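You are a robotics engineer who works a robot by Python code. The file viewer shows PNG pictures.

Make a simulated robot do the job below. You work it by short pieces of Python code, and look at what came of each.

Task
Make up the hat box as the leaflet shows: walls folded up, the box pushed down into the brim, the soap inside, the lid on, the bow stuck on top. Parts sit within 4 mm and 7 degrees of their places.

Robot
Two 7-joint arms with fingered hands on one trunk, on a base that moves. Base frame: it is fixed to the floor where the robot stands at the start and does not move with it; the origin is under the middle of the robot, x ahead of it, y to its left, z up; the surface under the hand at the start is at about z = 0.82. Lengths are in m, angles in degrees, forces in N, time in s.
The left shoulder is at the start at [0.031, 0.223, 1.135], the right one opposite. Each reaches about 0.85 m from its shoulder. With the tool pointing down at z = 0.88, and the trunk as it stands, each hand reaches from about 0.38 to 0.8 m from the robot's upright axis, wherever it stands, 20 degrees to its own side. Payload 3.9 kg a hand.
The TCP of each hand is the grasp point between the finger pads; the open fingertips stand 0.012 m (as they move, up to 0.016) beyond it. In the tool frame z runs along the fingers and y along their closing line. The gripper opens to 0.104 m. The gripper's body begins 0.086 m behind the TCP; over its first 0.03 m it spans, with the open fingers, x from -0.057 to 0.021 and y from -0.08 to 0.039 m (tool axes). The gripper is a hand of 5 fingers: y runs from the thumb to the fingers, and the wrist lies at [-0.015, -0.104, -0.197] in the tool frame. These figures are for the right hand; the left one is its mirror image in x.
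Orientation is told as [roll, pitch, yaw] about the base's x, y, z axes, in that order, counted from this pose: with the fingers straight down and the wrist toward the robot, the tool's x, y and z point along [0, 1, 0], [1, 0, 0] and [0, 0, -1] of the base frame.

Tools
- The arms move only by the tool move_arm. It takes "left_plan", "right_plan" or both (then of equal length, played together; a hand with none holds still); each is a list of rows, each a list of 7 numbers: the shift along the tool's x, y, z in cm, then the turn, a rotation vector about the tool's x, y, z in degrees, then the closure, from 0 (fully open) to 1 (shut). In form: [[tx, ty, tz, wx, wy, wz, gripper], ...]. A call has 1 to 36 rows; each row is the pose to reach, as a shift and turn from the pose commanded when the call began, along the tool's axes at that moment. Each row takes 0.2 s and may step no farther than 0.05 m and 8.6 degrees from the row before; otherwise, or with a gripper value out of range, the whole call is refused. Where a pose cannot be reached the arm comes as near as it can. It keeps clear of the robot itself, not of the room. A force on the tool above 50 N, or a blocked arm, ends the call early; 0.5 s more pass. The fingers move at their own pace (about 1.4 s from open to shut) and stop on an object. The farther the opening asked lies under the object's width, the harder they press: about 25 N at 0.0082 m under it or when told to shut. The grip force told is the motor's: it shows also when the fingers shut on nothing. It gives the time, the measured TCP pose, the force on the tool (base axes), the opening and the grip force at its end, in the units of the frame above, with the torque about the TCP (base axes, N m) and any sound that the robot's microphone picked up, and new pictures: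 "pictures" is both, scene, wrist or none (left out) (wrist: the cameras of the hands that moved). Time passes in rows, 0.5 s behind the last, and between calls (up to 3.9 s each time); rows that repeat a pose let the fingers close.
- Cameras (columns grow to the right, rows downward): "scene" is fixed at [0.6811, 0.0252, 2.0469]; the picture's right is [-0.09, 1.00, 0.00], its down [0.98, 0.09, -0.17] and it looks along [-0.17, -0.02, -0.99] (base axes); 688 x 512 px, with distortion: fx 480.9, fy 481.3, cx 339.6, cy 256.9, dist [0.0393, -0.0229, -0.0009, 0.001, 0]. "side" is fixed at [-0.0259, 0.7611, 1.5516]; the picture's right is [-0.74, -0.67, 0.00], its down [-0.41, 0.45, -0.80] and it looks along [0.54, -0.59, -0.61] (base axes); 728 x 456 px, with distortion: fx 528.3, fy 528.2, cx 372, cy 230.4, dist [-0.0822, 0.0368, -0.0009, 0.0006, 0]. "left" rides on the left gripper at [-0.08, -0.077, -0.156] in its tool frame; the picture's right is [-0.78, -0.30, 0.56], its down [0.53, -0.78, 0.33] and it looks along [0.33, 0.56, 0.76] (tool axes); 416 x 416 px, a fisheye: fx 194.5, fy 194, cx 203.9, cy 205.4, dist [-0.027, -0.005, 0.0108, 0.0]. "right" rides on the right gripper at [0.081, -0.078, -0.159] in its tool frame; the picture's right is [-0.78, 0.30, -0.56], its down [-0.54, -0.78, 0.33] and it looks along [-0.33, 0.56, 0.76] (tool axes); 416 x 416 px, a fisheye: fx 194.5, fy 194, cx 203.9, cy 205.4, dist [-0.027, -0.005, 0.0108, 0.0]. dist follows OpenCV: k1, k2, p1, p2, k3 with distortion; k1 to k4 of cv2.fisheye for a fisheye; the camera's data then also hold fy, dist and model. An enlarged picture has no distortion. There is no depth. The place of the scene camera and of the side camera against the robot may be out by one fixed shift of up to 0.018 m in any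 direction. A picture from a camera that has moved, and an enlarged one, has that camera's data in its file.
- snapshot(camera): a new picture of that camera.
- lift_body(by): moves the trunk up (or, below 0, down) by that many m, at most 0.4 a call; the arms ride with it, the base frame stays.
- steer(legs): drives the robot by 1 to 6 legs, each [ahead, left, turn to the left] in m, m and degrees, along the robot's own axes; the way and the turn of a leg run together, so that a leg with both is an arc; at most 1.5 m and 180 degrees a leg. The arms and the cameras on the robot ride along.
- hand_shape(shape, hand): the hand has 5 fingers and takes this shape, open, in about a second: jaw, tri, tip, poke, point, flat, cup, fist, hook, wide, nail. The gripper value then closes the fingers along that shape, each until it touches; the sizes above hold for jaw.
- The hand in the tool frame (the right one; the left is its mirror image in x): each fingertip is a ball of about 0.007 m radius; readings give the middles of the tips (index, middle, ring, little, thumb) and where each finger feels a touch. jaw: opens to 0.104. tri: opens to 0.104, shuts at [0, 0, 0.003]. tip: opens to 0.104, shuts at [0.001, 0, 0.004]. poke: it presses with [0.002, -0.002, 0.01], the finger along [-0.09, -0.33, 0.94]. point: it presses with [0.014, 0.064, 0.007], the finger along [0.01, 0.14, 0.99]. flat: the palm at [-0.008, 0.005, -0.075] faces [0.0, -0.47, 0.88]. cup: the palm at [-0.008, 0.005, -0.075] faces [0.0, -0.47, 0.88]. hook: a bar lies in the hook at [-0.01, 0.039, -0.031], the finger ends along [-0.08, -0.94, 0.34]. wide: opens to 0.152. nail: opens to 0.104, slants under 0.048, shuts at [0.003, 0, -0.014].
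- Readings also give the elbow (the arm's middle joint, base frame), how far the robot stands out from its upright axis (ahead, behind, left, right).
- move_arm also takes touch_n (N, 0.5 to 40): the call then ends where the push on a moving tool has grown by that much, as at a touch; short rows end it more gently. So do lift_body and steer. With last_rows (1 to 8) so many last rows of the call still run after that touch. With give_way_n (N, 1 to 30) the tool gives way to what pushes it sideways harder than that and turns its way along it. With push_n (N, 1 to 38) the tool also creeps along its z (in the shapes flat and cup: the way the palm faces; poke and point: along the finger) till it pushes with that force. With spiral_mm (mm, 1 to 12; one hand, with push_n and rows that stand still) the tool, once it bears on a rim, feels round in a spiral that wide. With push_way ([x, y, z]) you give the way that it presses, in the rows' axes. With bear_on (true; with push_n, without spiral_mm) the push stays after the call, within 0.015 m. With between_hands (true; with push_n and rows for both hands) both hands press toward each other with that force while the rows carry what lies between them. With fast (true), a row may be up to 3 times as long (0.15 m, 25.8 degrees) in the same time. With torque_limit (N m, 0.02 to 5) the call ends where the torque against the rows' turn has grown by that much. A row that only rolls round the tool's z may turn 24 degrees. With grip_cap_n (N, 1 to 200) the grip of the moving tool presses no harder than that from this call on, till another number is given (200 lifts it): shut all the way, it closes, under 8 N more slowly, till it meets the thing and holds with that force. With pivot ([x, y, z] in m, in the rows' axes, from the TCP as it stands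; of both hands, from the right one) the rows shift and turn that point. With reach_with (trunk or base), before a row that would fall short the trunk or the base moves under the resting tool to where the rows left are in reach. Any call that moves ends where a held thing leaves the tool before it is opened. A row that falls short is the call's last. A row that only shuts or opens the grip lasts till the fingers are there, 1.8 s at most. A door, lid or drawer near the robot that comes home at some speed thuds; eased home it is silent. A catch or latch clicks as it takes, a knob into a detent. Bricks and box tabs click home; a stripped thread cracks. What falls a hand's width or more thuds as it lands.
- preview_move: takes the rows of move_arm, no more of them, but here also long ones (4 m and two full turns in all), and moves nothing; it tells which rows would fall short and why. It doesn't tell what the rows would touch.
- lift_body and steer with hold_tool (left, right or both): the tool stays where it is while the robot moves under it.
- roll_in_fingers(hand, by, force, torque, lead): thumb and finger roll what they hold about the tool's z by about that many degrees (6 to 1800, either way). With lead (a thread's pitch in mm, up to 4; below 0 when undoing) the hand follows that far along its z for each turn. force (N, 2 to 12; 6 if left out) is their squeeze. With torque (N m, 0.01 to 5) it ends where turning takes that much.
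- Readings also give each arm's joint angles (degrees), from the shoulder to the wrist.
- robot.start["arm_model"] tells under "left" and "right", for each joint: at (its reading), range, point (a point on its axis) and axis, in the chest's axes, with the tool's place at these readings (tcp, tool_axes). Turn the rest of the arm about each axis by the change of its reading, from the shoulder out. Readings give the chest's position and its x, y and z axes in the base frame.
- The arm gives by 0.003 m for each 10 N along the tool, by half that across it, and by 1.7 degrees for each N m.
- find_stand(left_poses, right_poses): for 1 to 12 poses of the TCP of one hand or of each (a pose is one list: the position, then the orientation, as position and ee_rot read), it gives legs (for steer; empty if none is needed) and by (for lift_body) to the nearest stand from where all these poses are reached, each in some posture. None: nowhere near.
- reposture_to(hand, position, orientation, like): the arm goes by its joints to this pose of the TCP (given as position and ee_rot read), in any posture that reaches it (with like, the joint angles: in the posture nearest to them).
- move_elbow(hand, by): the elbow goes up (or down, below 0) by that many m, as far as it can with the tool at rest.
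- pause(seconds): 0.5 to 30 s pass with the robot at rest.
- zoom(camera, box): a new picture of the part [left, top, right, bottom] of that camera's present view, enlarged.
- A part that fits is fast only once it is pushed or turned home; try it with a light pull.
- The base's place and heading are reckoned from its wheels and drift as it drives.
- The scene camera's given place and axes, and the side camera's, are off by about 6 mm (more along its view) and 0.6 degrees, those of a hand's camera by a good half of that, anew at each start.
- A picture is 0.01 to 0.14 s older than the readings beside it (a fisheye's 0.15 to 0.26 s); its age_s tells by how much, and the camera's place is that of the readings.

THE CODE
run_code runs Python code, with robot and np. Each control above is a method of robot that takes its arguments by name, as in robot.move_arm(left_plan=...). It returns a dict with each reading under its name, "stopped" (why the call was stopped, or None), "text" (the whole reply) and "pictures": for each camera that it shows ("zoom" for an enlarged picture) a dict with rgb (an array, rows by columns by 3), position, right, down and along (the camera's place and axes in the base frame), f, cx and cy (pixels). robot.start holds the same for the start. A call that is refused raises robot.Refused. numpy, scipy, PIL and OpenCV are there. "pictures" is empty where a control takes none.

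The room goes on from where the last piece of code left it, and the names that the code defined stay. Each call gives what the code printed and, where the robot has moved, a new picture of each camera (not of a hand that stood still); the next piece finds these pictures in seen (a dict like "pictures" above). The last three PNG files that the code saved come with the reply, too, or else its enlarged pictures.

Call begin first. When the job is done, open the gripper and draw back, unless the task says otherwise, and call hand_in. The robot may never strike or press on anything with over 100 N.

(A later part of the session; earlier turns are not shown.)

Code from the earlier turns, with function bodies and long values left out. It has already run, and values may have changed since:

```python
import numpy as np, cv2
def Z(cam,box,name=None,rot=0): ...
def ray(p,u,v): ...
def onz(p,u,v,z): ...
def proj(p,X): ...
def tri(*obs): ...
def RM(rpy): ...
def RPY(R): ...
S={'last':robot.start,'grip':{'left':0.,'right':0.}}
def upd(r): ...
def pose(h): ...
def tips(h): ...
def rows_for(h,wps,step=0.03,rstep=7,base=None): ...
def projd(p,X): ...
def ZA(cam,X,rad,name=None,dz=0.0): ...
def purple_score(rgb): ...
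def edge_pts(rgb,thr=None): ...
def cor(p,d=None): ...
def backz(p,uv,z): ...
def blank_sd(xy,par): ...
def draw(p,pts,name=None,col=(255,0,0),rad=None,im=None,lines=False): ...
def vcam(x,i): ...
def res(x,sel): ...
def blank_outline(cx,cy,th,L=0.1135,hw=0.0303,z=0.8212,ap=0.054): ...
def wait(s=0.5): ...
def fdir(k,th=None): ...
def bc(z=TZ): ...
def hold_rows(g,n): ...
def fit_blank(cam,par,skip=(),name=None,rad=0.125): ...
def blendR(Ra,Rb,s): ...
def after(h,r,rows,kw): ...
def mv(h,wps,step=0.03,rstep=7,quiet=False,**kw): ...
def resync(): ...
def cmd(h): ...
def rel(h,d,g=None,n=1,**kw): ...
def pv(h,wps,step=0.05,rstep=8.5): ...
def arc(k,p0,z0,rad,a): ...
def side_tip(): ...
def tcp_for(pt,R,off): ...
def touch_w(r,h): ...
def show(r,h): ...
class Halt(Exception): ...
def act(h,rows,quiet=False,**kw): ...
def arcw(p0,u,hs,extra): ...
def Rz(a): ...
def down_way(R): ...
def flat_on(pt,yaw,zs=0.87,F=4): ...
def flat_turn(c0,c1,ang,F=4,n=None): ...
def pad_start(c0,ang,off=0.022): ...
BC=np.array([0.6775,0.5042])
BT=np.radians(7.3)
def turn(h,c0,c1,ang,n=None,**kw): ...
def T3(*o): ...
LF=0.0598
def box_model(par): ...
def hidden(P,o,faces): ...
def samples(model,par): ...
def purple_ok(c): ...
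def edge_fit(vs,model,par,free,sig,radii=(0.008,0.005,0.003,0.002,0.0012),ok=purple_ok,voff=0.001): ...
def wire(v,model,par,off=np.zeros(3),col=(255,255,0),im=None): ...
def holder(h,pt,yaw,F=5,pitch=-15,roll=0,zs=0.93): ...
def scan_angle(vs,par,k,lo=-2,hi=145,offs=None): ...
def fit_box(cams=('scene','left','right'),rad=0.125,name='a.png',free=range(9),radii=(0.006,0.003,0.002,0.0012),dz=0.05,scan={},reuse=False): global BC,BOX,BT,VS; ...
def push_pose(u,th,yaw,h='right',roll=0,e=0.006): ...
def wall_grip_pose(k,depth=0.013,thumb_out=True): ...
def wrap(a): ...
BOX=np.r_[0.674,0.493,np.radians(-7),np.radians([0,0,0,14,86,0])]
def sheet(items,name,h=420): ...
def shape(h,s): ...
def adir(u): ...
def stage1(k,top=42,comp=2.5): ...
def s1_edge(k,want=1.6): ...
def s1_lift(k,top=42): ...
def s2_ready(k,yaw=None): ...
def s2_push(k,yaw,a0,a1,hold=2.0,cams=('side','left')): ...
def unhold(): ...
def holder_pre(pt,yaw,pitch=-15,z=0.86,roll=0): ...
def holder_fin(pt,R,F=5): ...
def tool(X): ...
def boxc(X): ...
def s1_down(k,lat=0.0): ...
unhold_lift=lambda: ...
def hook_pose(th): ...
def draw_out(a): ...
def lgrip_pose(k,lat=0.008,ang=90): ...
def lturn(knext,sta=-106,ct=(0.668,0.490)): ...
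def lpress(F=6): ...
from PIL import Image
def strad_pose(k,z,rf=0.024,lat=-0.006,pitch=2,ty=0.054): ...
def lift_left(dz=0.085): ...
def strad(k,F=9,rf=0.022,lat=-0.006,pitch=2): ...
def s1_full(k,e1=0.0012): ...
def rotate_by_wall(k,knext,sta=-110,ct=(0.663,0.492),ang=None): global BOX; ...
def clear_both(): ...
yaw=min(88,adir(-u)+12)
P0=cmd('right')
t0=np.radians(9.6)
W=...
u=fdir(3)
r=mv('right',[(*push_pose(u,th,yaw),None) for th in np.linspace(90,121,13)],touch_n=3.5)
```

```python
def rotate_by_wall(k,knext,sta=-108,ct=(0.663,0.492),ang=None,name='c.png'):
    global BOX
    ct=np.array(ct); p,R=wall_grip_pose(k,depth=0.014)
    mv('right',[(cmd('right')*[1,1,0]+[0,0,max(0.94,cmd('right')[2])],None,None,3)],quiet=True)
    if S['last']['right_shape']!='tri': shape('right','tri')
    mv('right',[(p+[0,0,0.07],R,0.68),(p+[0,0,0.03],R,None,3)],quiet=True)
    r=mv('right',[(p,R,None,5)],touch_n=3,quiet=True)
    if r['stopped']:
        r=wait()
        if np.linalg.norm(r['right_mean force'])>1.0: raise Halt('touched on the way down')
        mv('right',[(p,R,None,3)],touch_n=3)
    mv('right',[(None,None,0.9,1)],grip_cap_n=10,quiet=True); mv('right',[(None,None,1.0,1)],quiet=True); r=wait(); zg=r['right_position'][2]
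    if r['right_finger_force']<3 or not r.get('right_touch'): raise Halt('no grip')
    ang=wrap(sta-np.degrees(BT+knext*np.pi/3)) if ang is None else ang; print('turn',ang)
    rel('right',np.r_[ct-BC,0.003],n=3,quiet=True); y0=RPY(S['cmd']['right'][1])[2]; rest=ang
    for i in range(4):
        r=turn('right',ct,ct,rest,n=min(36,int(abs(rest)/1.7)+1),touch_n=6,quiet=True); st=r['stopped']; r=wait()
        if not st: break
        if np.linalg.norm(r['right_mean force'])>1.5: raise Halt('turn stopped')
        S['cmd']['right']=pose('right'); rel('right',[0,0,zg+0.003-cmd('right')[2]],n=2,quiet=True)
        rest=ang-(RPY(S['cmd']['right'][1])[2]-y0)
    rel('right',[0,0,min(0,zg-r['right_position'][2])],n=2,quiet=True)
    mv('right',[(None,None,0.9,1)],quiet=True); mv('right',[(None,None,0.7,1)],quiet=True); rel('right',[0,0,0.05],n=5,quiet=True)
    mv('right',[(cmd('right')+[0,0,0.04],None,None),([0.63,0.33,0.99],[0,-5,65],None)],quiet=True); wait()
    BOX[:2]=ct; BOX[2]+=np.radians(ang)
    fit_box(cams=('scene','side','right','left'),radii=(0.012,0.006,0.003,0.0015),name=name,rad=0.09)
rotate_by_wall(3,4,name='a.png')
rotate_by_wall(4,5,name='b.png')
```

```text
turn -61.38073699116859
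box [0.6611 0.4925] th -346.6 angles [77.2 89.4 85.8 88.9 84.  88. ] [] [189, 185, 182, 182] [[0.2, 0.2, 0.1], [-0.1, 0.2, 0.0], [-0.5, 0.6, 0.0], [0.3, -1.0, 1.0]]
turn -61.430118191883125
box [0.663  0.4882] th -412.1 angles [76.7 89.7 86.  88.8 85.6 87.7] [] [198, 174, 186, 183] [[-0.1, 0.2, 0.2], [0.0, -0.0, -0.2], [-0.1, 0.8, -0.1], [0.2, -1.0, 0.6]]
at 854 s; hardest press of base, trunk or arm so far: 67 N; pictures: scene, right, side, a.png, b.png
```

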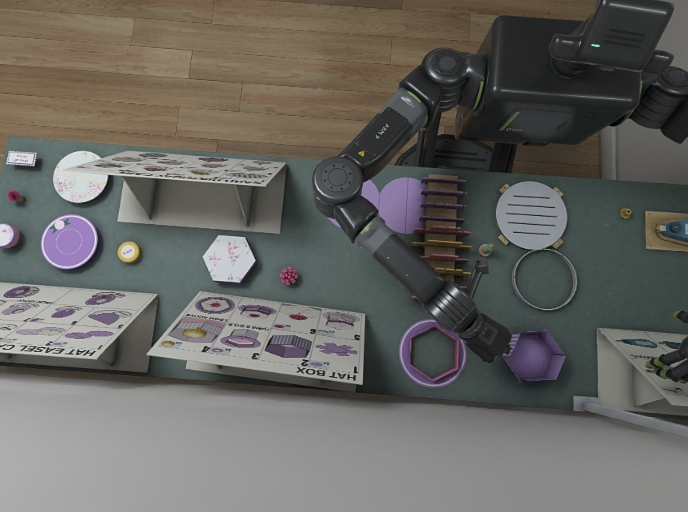

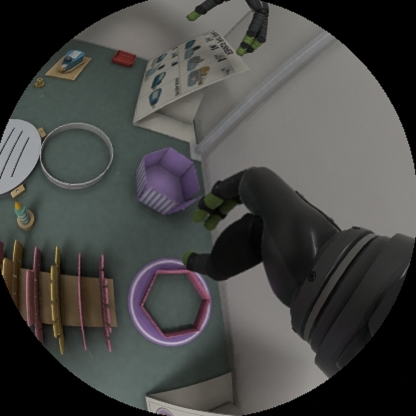

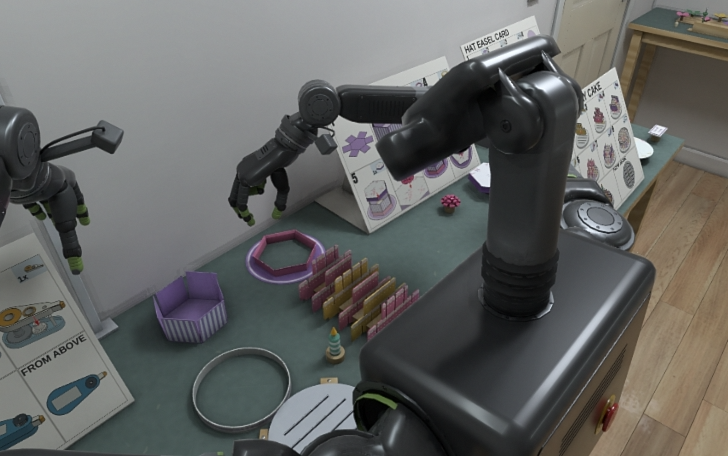

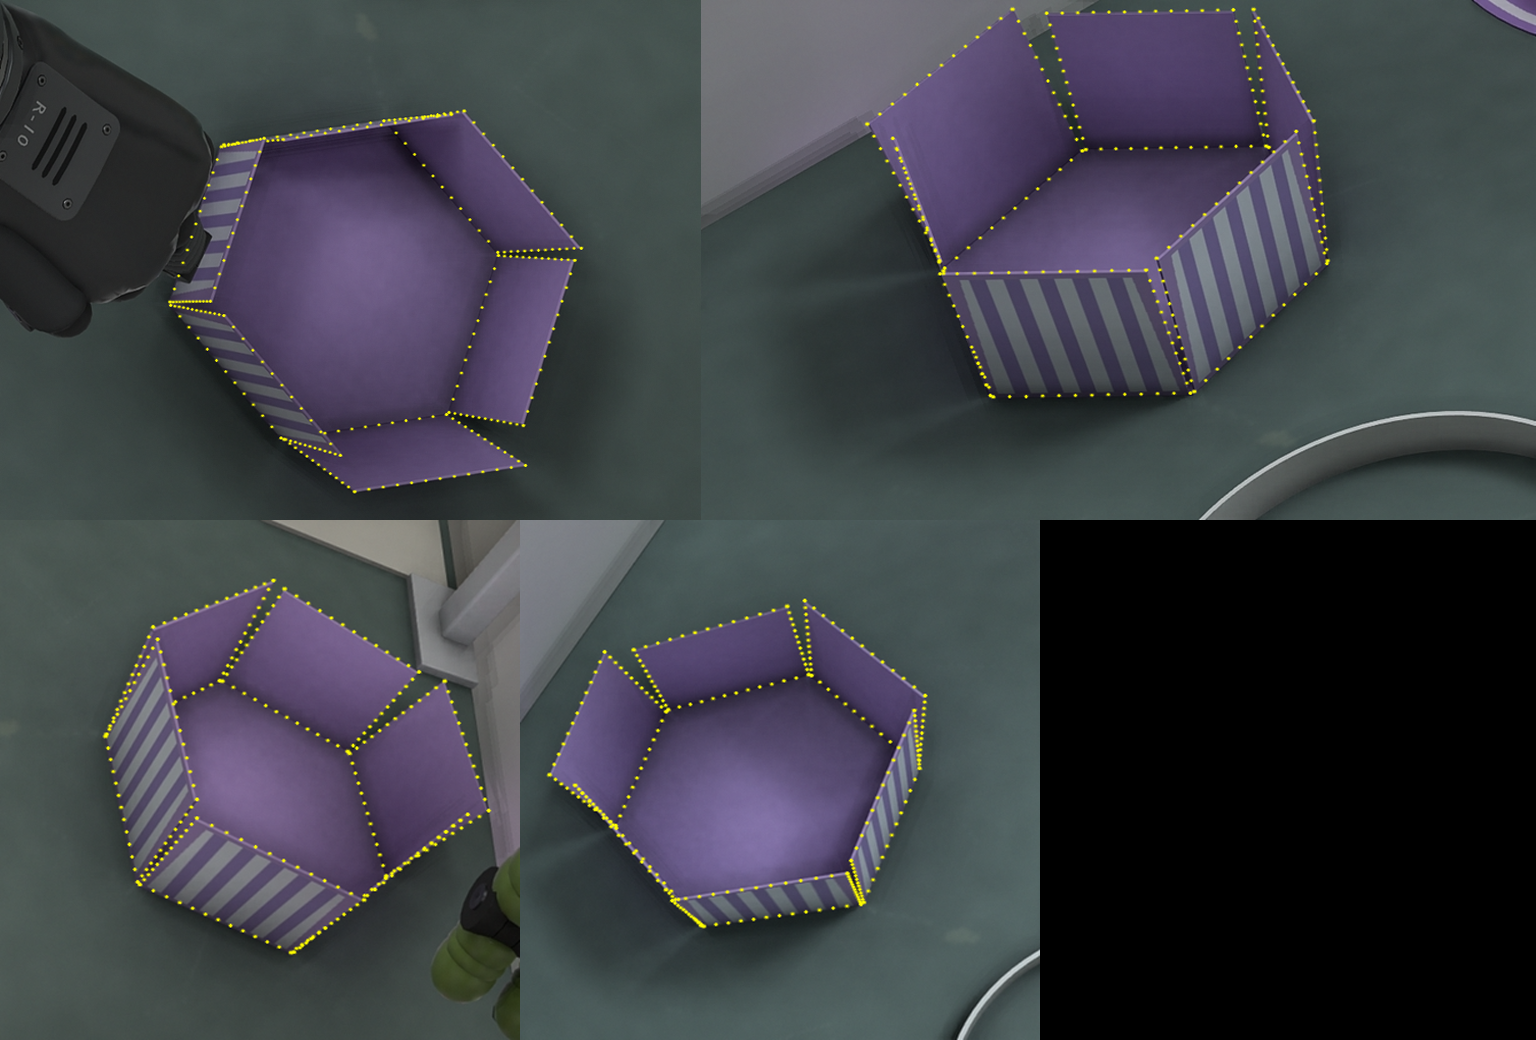

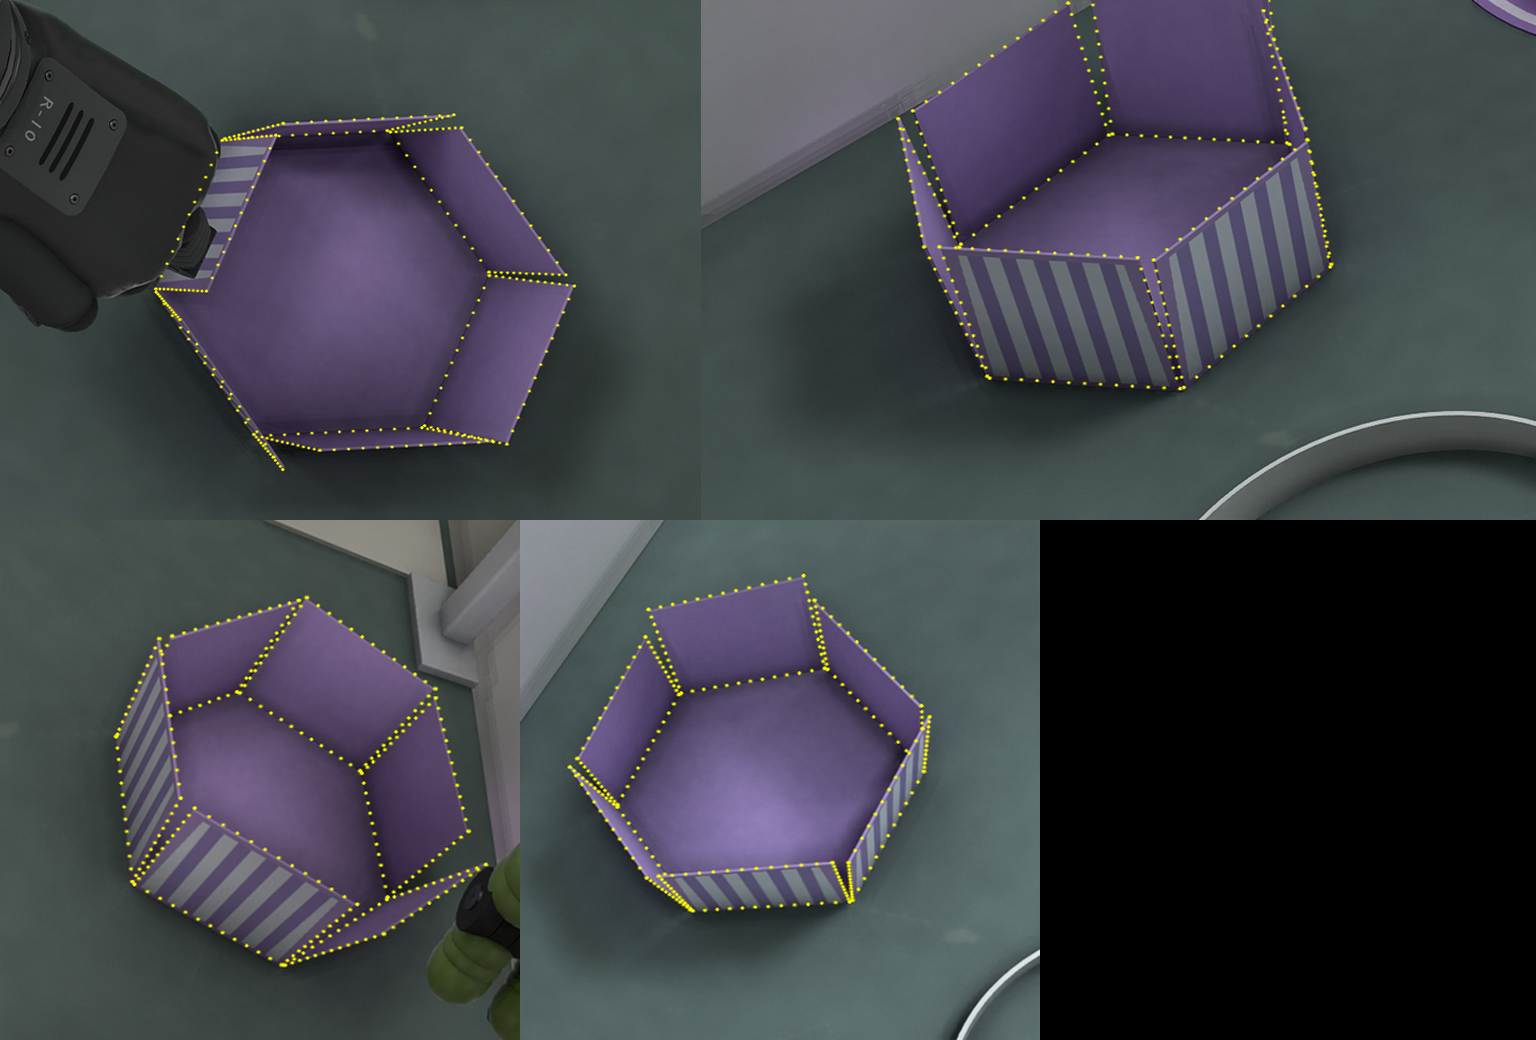

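```python
rotate_by_wall(5,0,name='a.png')
strad(4)
fit_box(cams=('scene','right','side'),name='b.png',rad=0.09)
u=fdir(0); yaw=min(88,adir(-u)+12); p,R=push_pose(u,60,yaw)
mv('right',[(p+[0,0,0.075],R,None)],quiet=True); shape('right','poke')
if S['last']['right_elbow'][2]<1.09: r=upd(robot.move_elbow(hand='right',by=0.03)); print('elbow',r['right_elbow'])
mv('right',[(p+[0,0,0.03],R,None,3),(p,R,None,5)],quiet=True)
r=mv('right',[(*push_pose(u,th,yaw),None) for th in np.arange(63,88.1,3)]); r=wait()
r=mv('right',[(*push_pose(u,th,yaw),None) for th in np.arange(89,101.1,1.5)],touch_n=3); r=wait(); show(r,'right')
BOX[3]=np.radians(98)
fit_box(cams=('scene','left','side'),free=[0,1,2,3,4,8],scan={0:(85,115)},name='c.png',rad=0.08)
```

```text
turn -55.87114950301947
box [0.6636 0.4903] th -471.7 angles [76.7 89.4 86.1 88.8 85.3 88.4] [] [195, 174, 171, 190] [[0.2, 0.0, 0.1], [-0.1, 0.0, -0.1], [-0.3, 1.0, 0.3], [0.2, -1.1, 1.0]]
[None, array([0.6439, 0.4989, 0.8217]), None, None, None]
left t 889.6 p [0.604, 0.5375, 0.8334] rot [0.1, 0.7, -51.6] F [-0.88, 0.5, 7.38] w 0.0948 gf 0.2 el [0.36 0.86 1.08] 
    touch [None, [0.0088, 0.056, 0.0117], None, None, None]
left t 890.1 p [0.6043, 0.5374, 0.8334] rot [0.1, 0.6, -51.6] F [-1.71, 0.84, 9.81] w 0.0954 gf 0.1 el [0.36 0.85 1.08] 
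    touch [None, [0.0087, 0.0555, 0.0122], None, None, None]
box [0.6645 0.488 ] th -472.5 angles [76.9 89.7 86.  89.  85.7 88.7] [] [149, 139, 124] [[0.8, -0.1, -0.0], [-0.8, 0.4, 0.5], [-0.0, -0.3, 0.1]]
elbow [0.3964, 0.0175, 1.0888]
right t 898.1 p [0.6401, 0.4226, 0.8672] rot [0.0, -28.2, 79.8] F [0.5, 1.2, 0.9] w 0.0002 gf 0.0 el [0.39 0.04 1.03] 
right t 900.7 p [0.6459, 0.4334, 0.8683] rot [0.1, -29.8, 79.4] F [-0.6, 0.2, 0.7] w 0.0002 gf 0.0 el [0.4  0.05 1.02] 
right t 901.2 p [0.6458, 0.4336, 0.8685] rot [0.1, -29.9, 79.4] F [-0.21, 0.06, 0.22] w 0.0002 gf 0.0 el [0.4  0.05 1.02] 
box [0.6648 0.4869] th -472.6 angles [96.8 90.1 86.  89.  85.7 88.4] [] [116, 87, 94] [[0.8, 0.1, 0.3], [-1.0, -0.5, -1.2], [0.2, 0.4, -0.0]]
at 901 s; hardest press of base, trunk or arm so far: 67 N; pictures: scene, right, left, side, a.png, b.png, c.png
```

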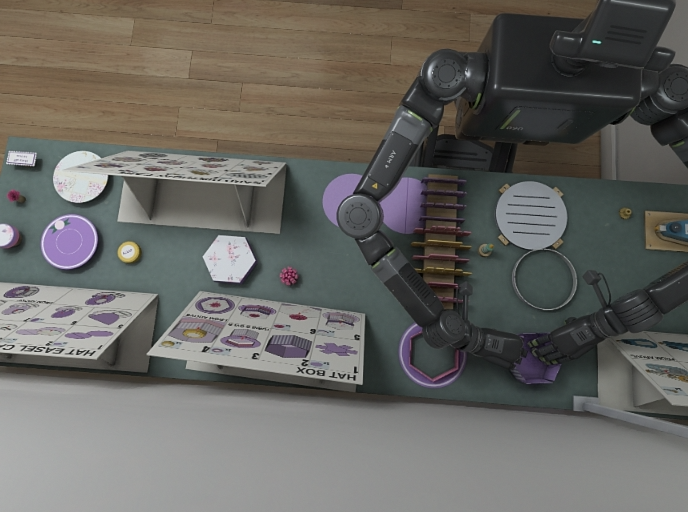

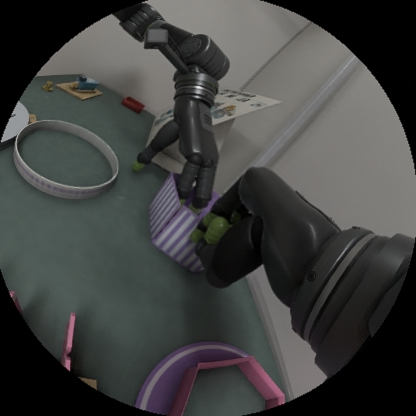

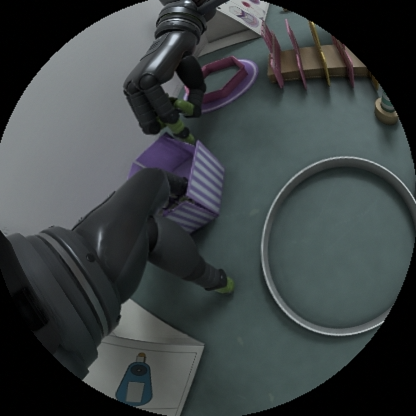

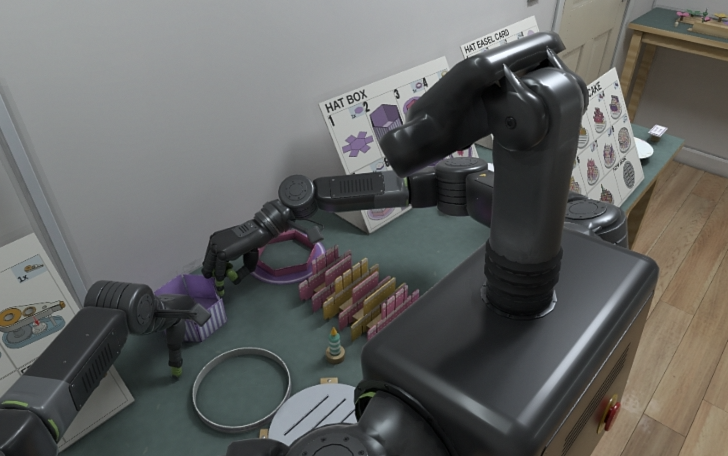

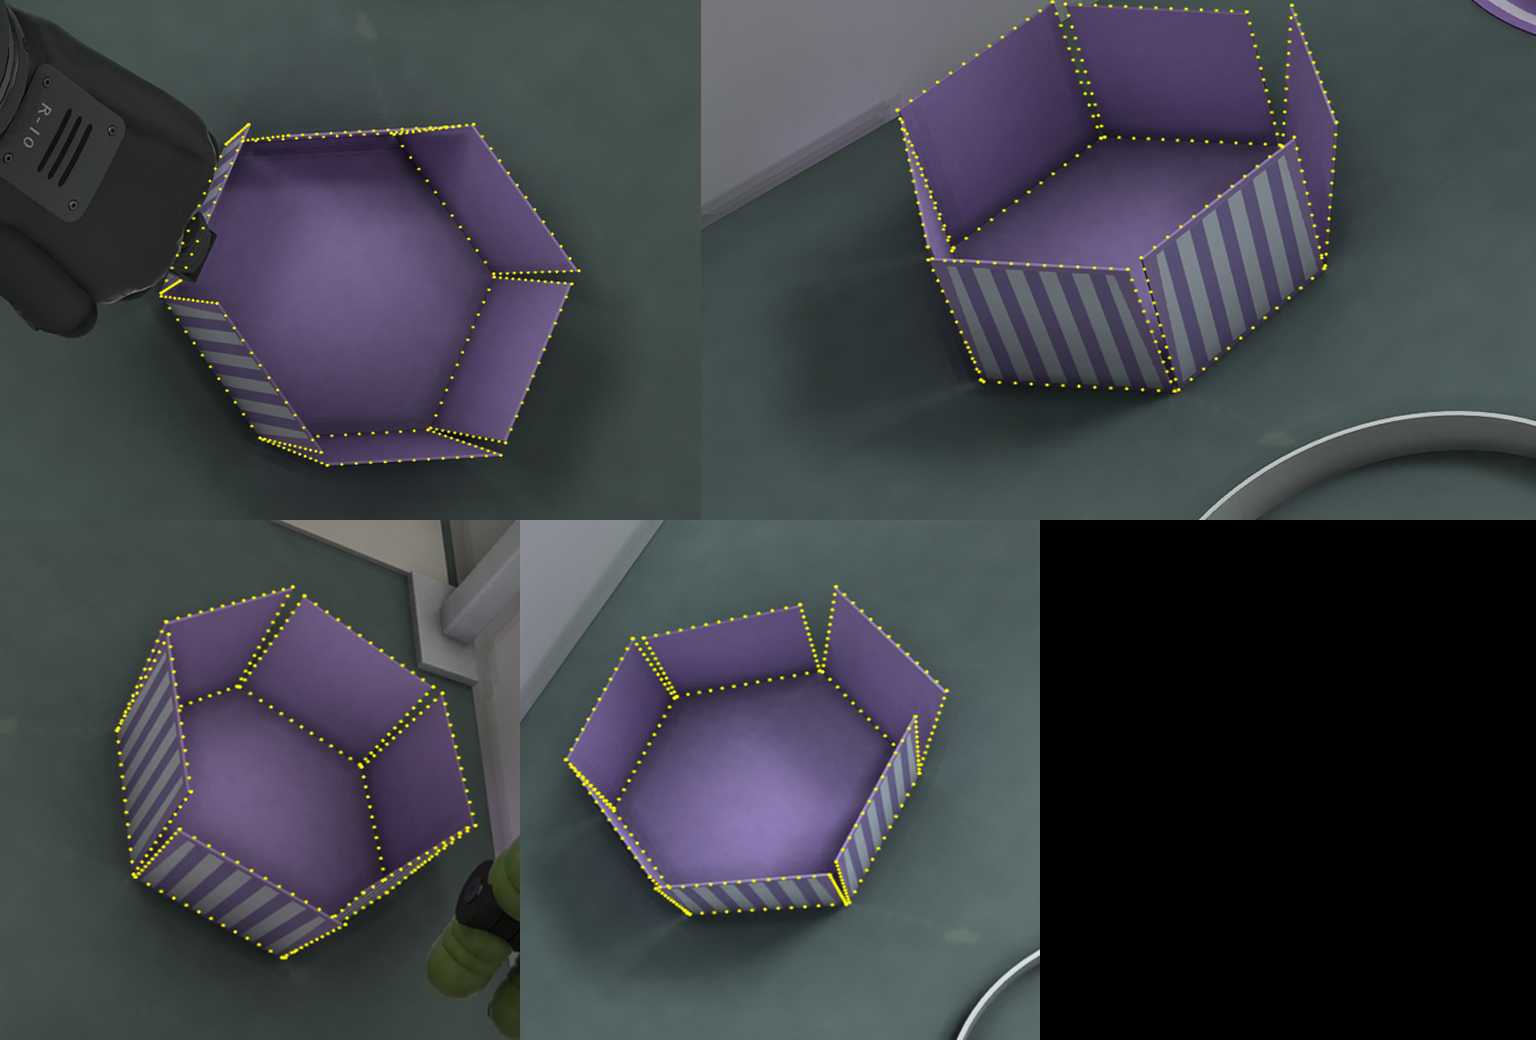

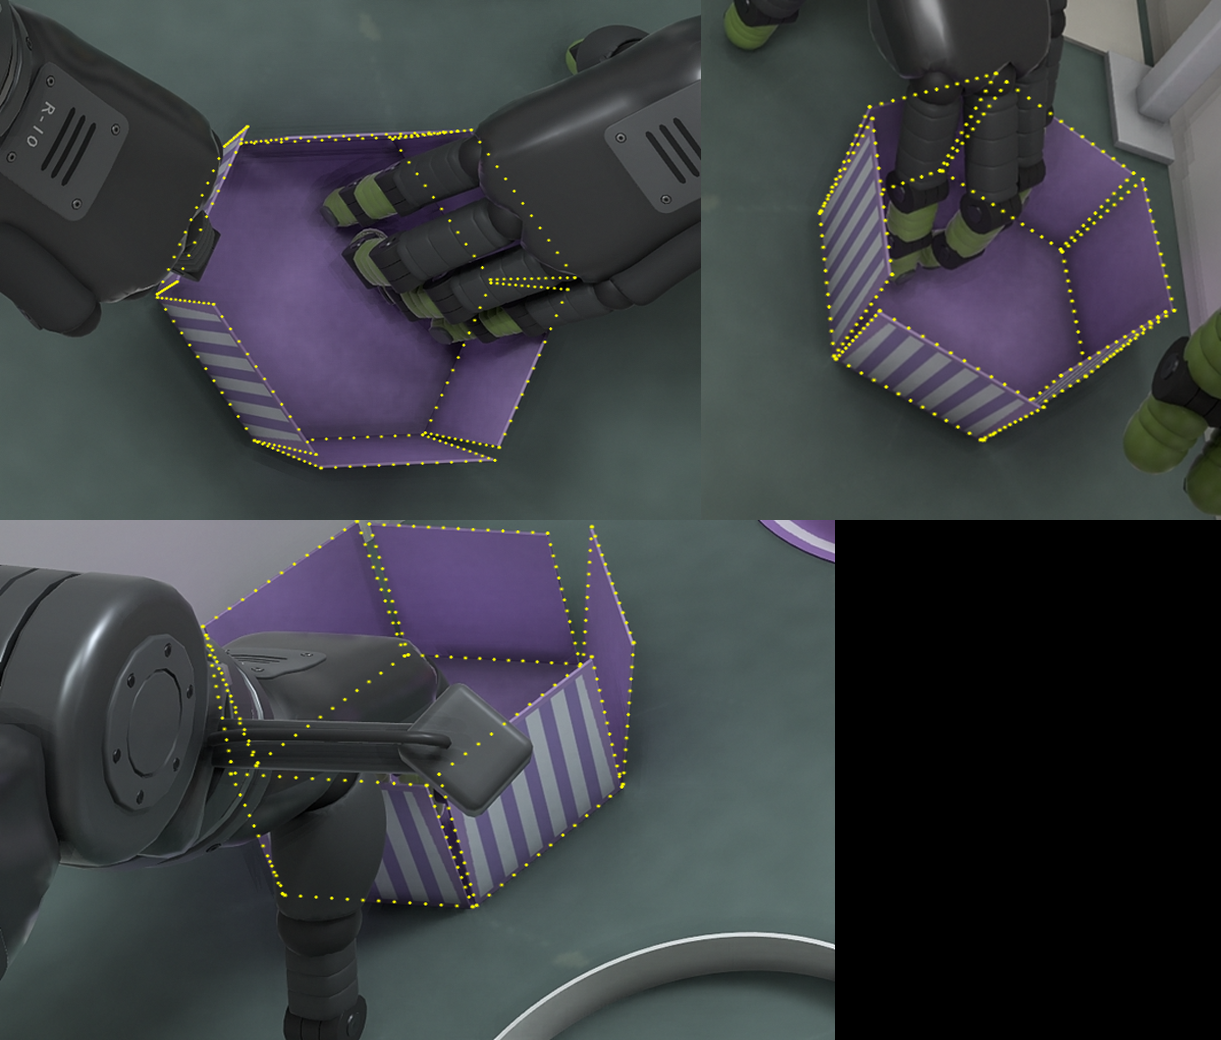

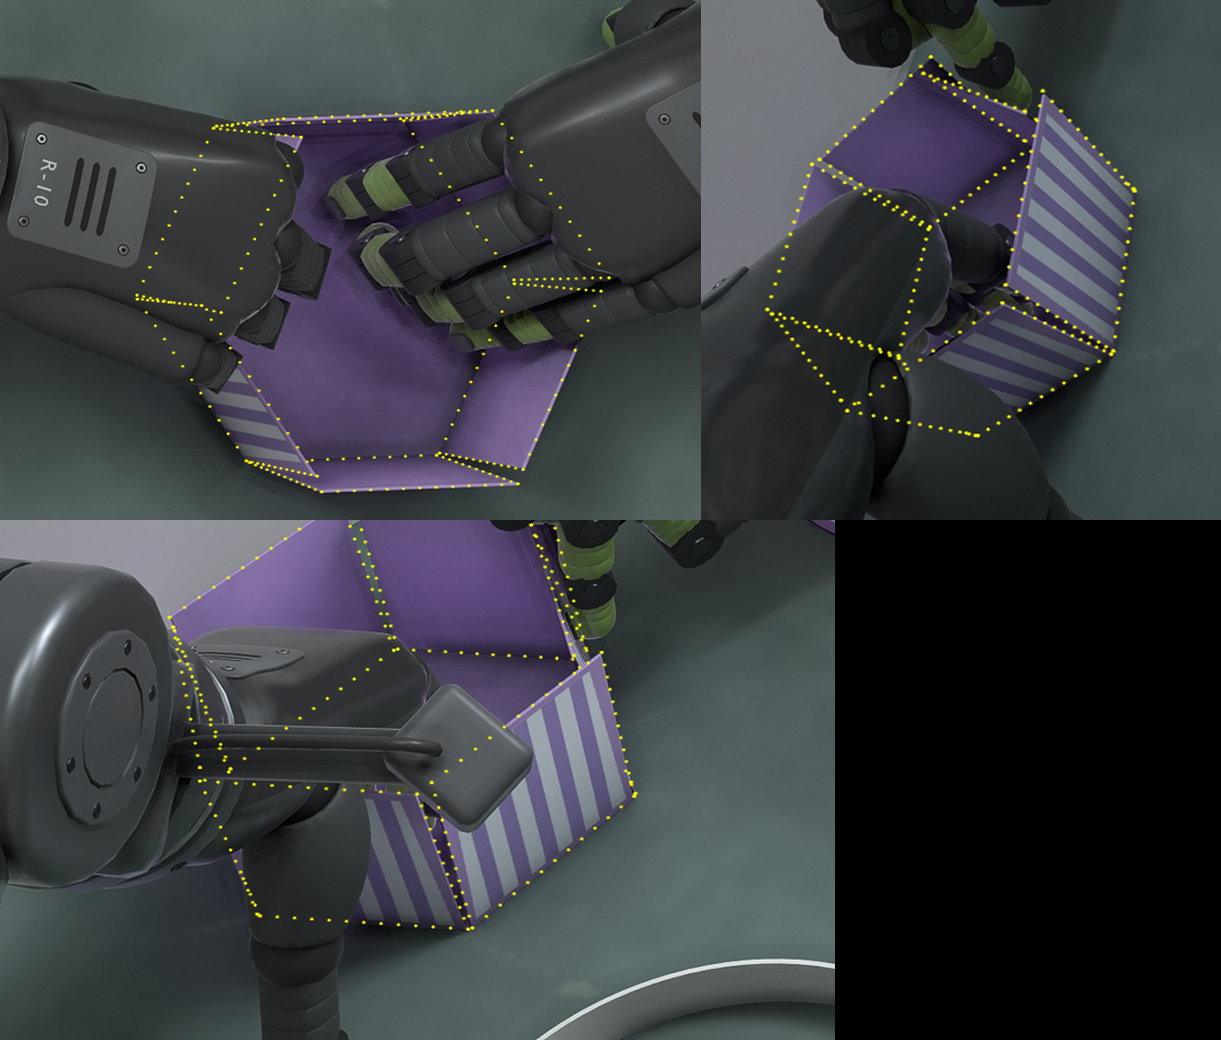

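```python
s2_push(0,yaw,102,119.5,cams=('side','left','scene'))
print(np.degrees(BOX[3]))
if np.degrees(BOX[3])>84: clear_both()
```

```text
right t 903.1 p [0.6507, 0.4473, 0.8661] rot [0.1, -29.9, 79.4] F [0.5, -0.5, 0.0] w 0.0002 gf 0.0 el [0.4  0.06 1.02] 
box [0.6641 0.4875] th -472.4 angles [115.5  90.1  86.   89.   85.7  88.4] [] [96, 79, 120] [[0.1, 0.4, -0.1], [-1.0, -0.5, -1.0], [0.9, 0.1, 0.3]]
box [0.6645 0.4873] th -472.5 angles [86.6 90.1 86.  89.  85.7 88.4] [] [117, 91, 153] [[0.1, 0.3, -0.1], [-1.0, -0.3, -1.2], [1.0, 0.0, 0.3]]
86.56136162588142
box [0.6635 0.4896] th -472.4 angles [86.3 89.5 85.8 88.8 85.3 88.4] [] [196, 163, 181, 161] [[0.5, -0.3, -0.0], [-0.1, -0.4, 0.4], [-0.7, -0.3, 0.1], [0.3, 1.0, 0.7]]
at 917 s; hardest press of base, trunk or arm so far: 67 N; pictures: scene, right, left, side, a.png, b.png
```

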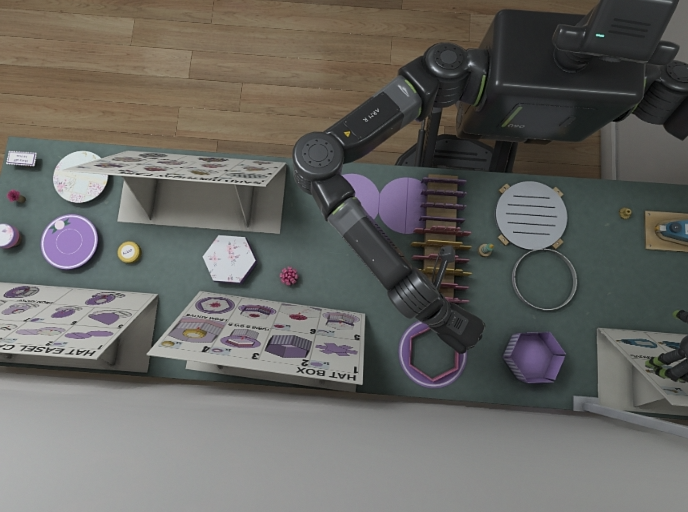

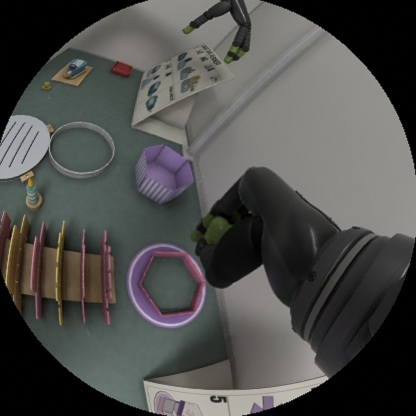

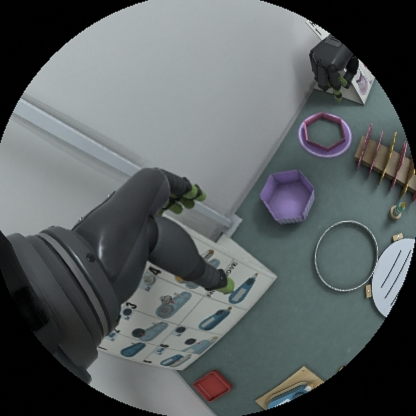

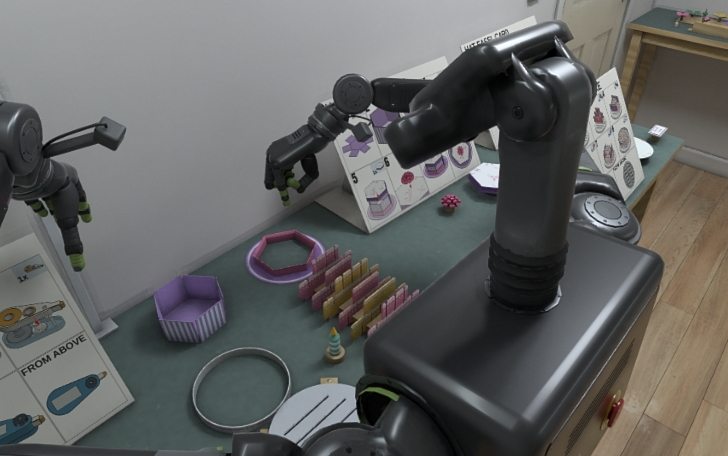

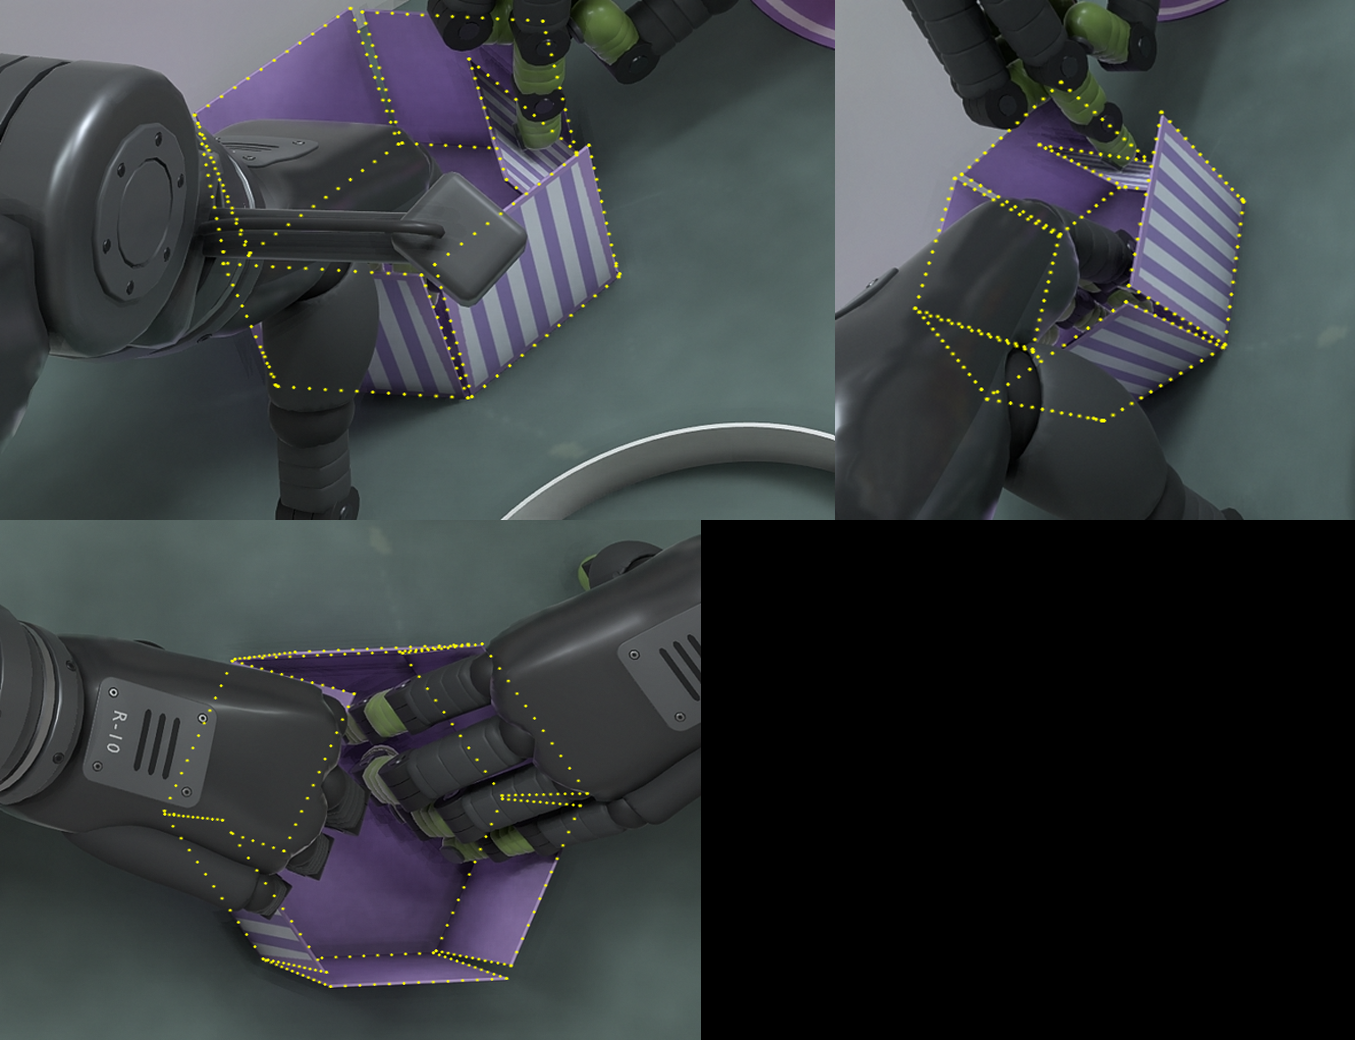

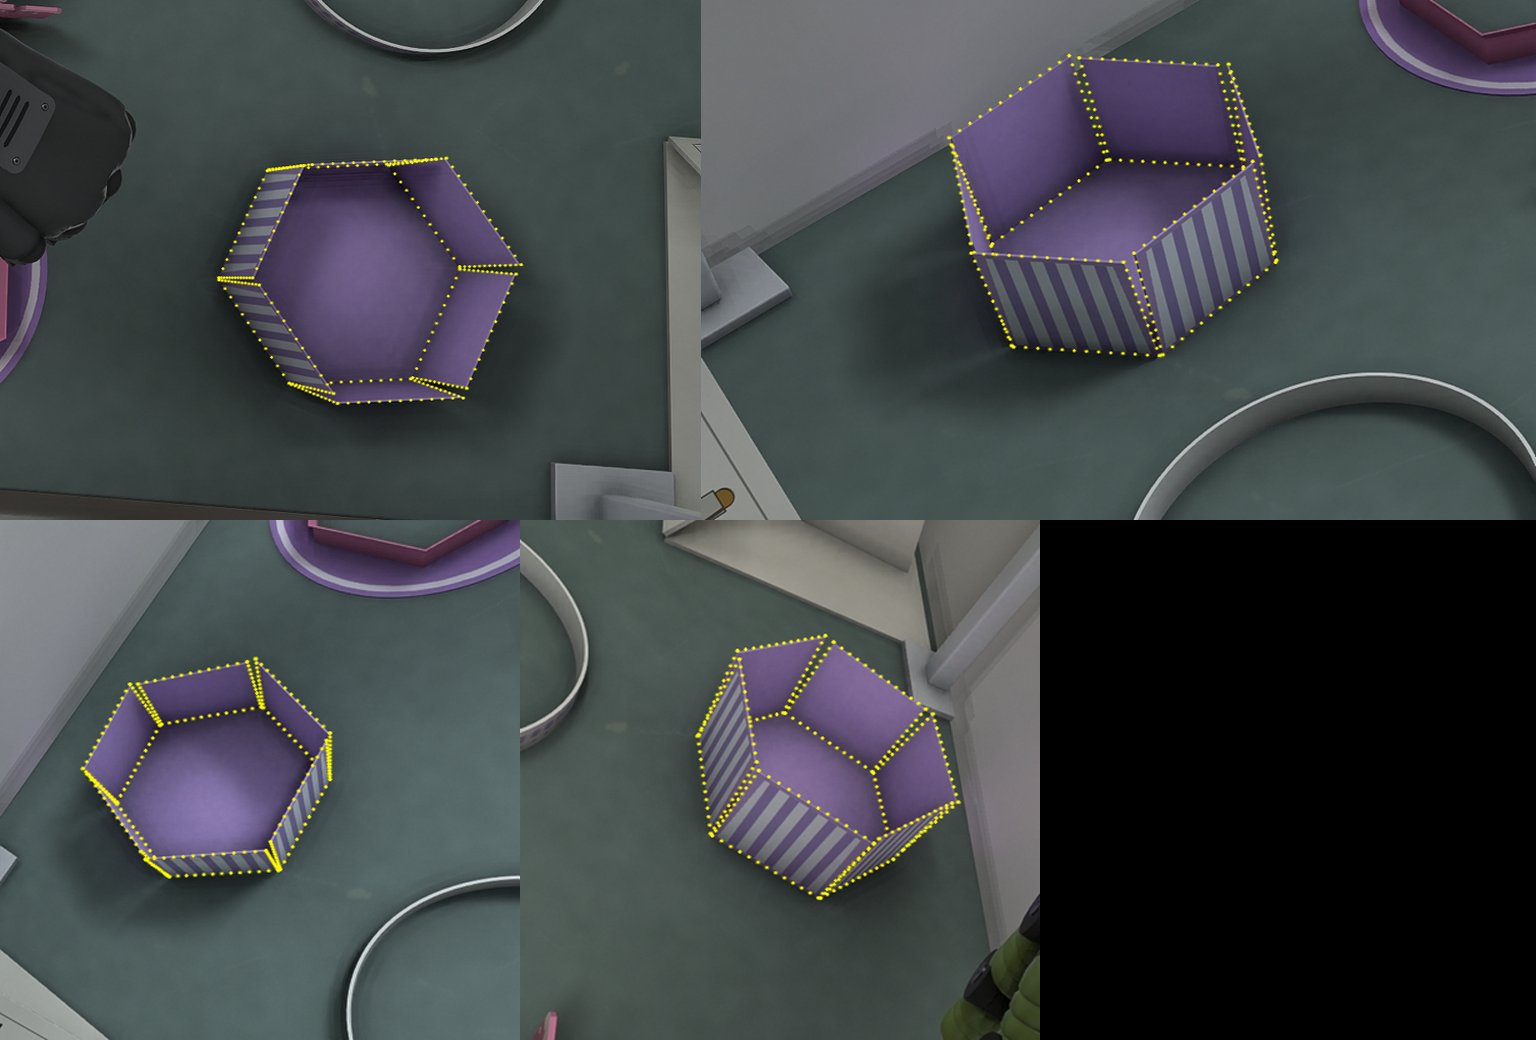

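```python
BR=np.array([0.683,0.25,0.82])
vr1=ZA('right',BR,0.09,dz=0.025)
mv('right',[([0.57,0.33,1.0],[0,-5,35],None)],quiet=True); wait()
vs=ZA('scene',BR,0.09,dz=0.025); vd=ZA('side',BR,0.09,dz=0.025); vr2=ZA('right',BR,0.09,dz=0.025); vl=ZA('left',BR,0.09,dz=0.025)
Image.fromarray(cv2.resize(vr1['rgb'],None,fx=2.2,fy=2.2,interpolation=cv2.INTER_CUBIC)).save('a.png')
sheet([vs,vd],'b.png',640); sheet([vr2,vl],'c.png',640)
print([v['rgb'].shape for v in (vr1,vs,vd,vr2,vl)])
```

```text
[(416, 416, 3), (510, 688, 3), (453, 728, 3), (416, 416, 3), (416, 416, 3)]
at 919 s; hardest press of base, trunk or arm so far: 67 N; pictures: scene, right, side, a.png, b.png, c.png
```

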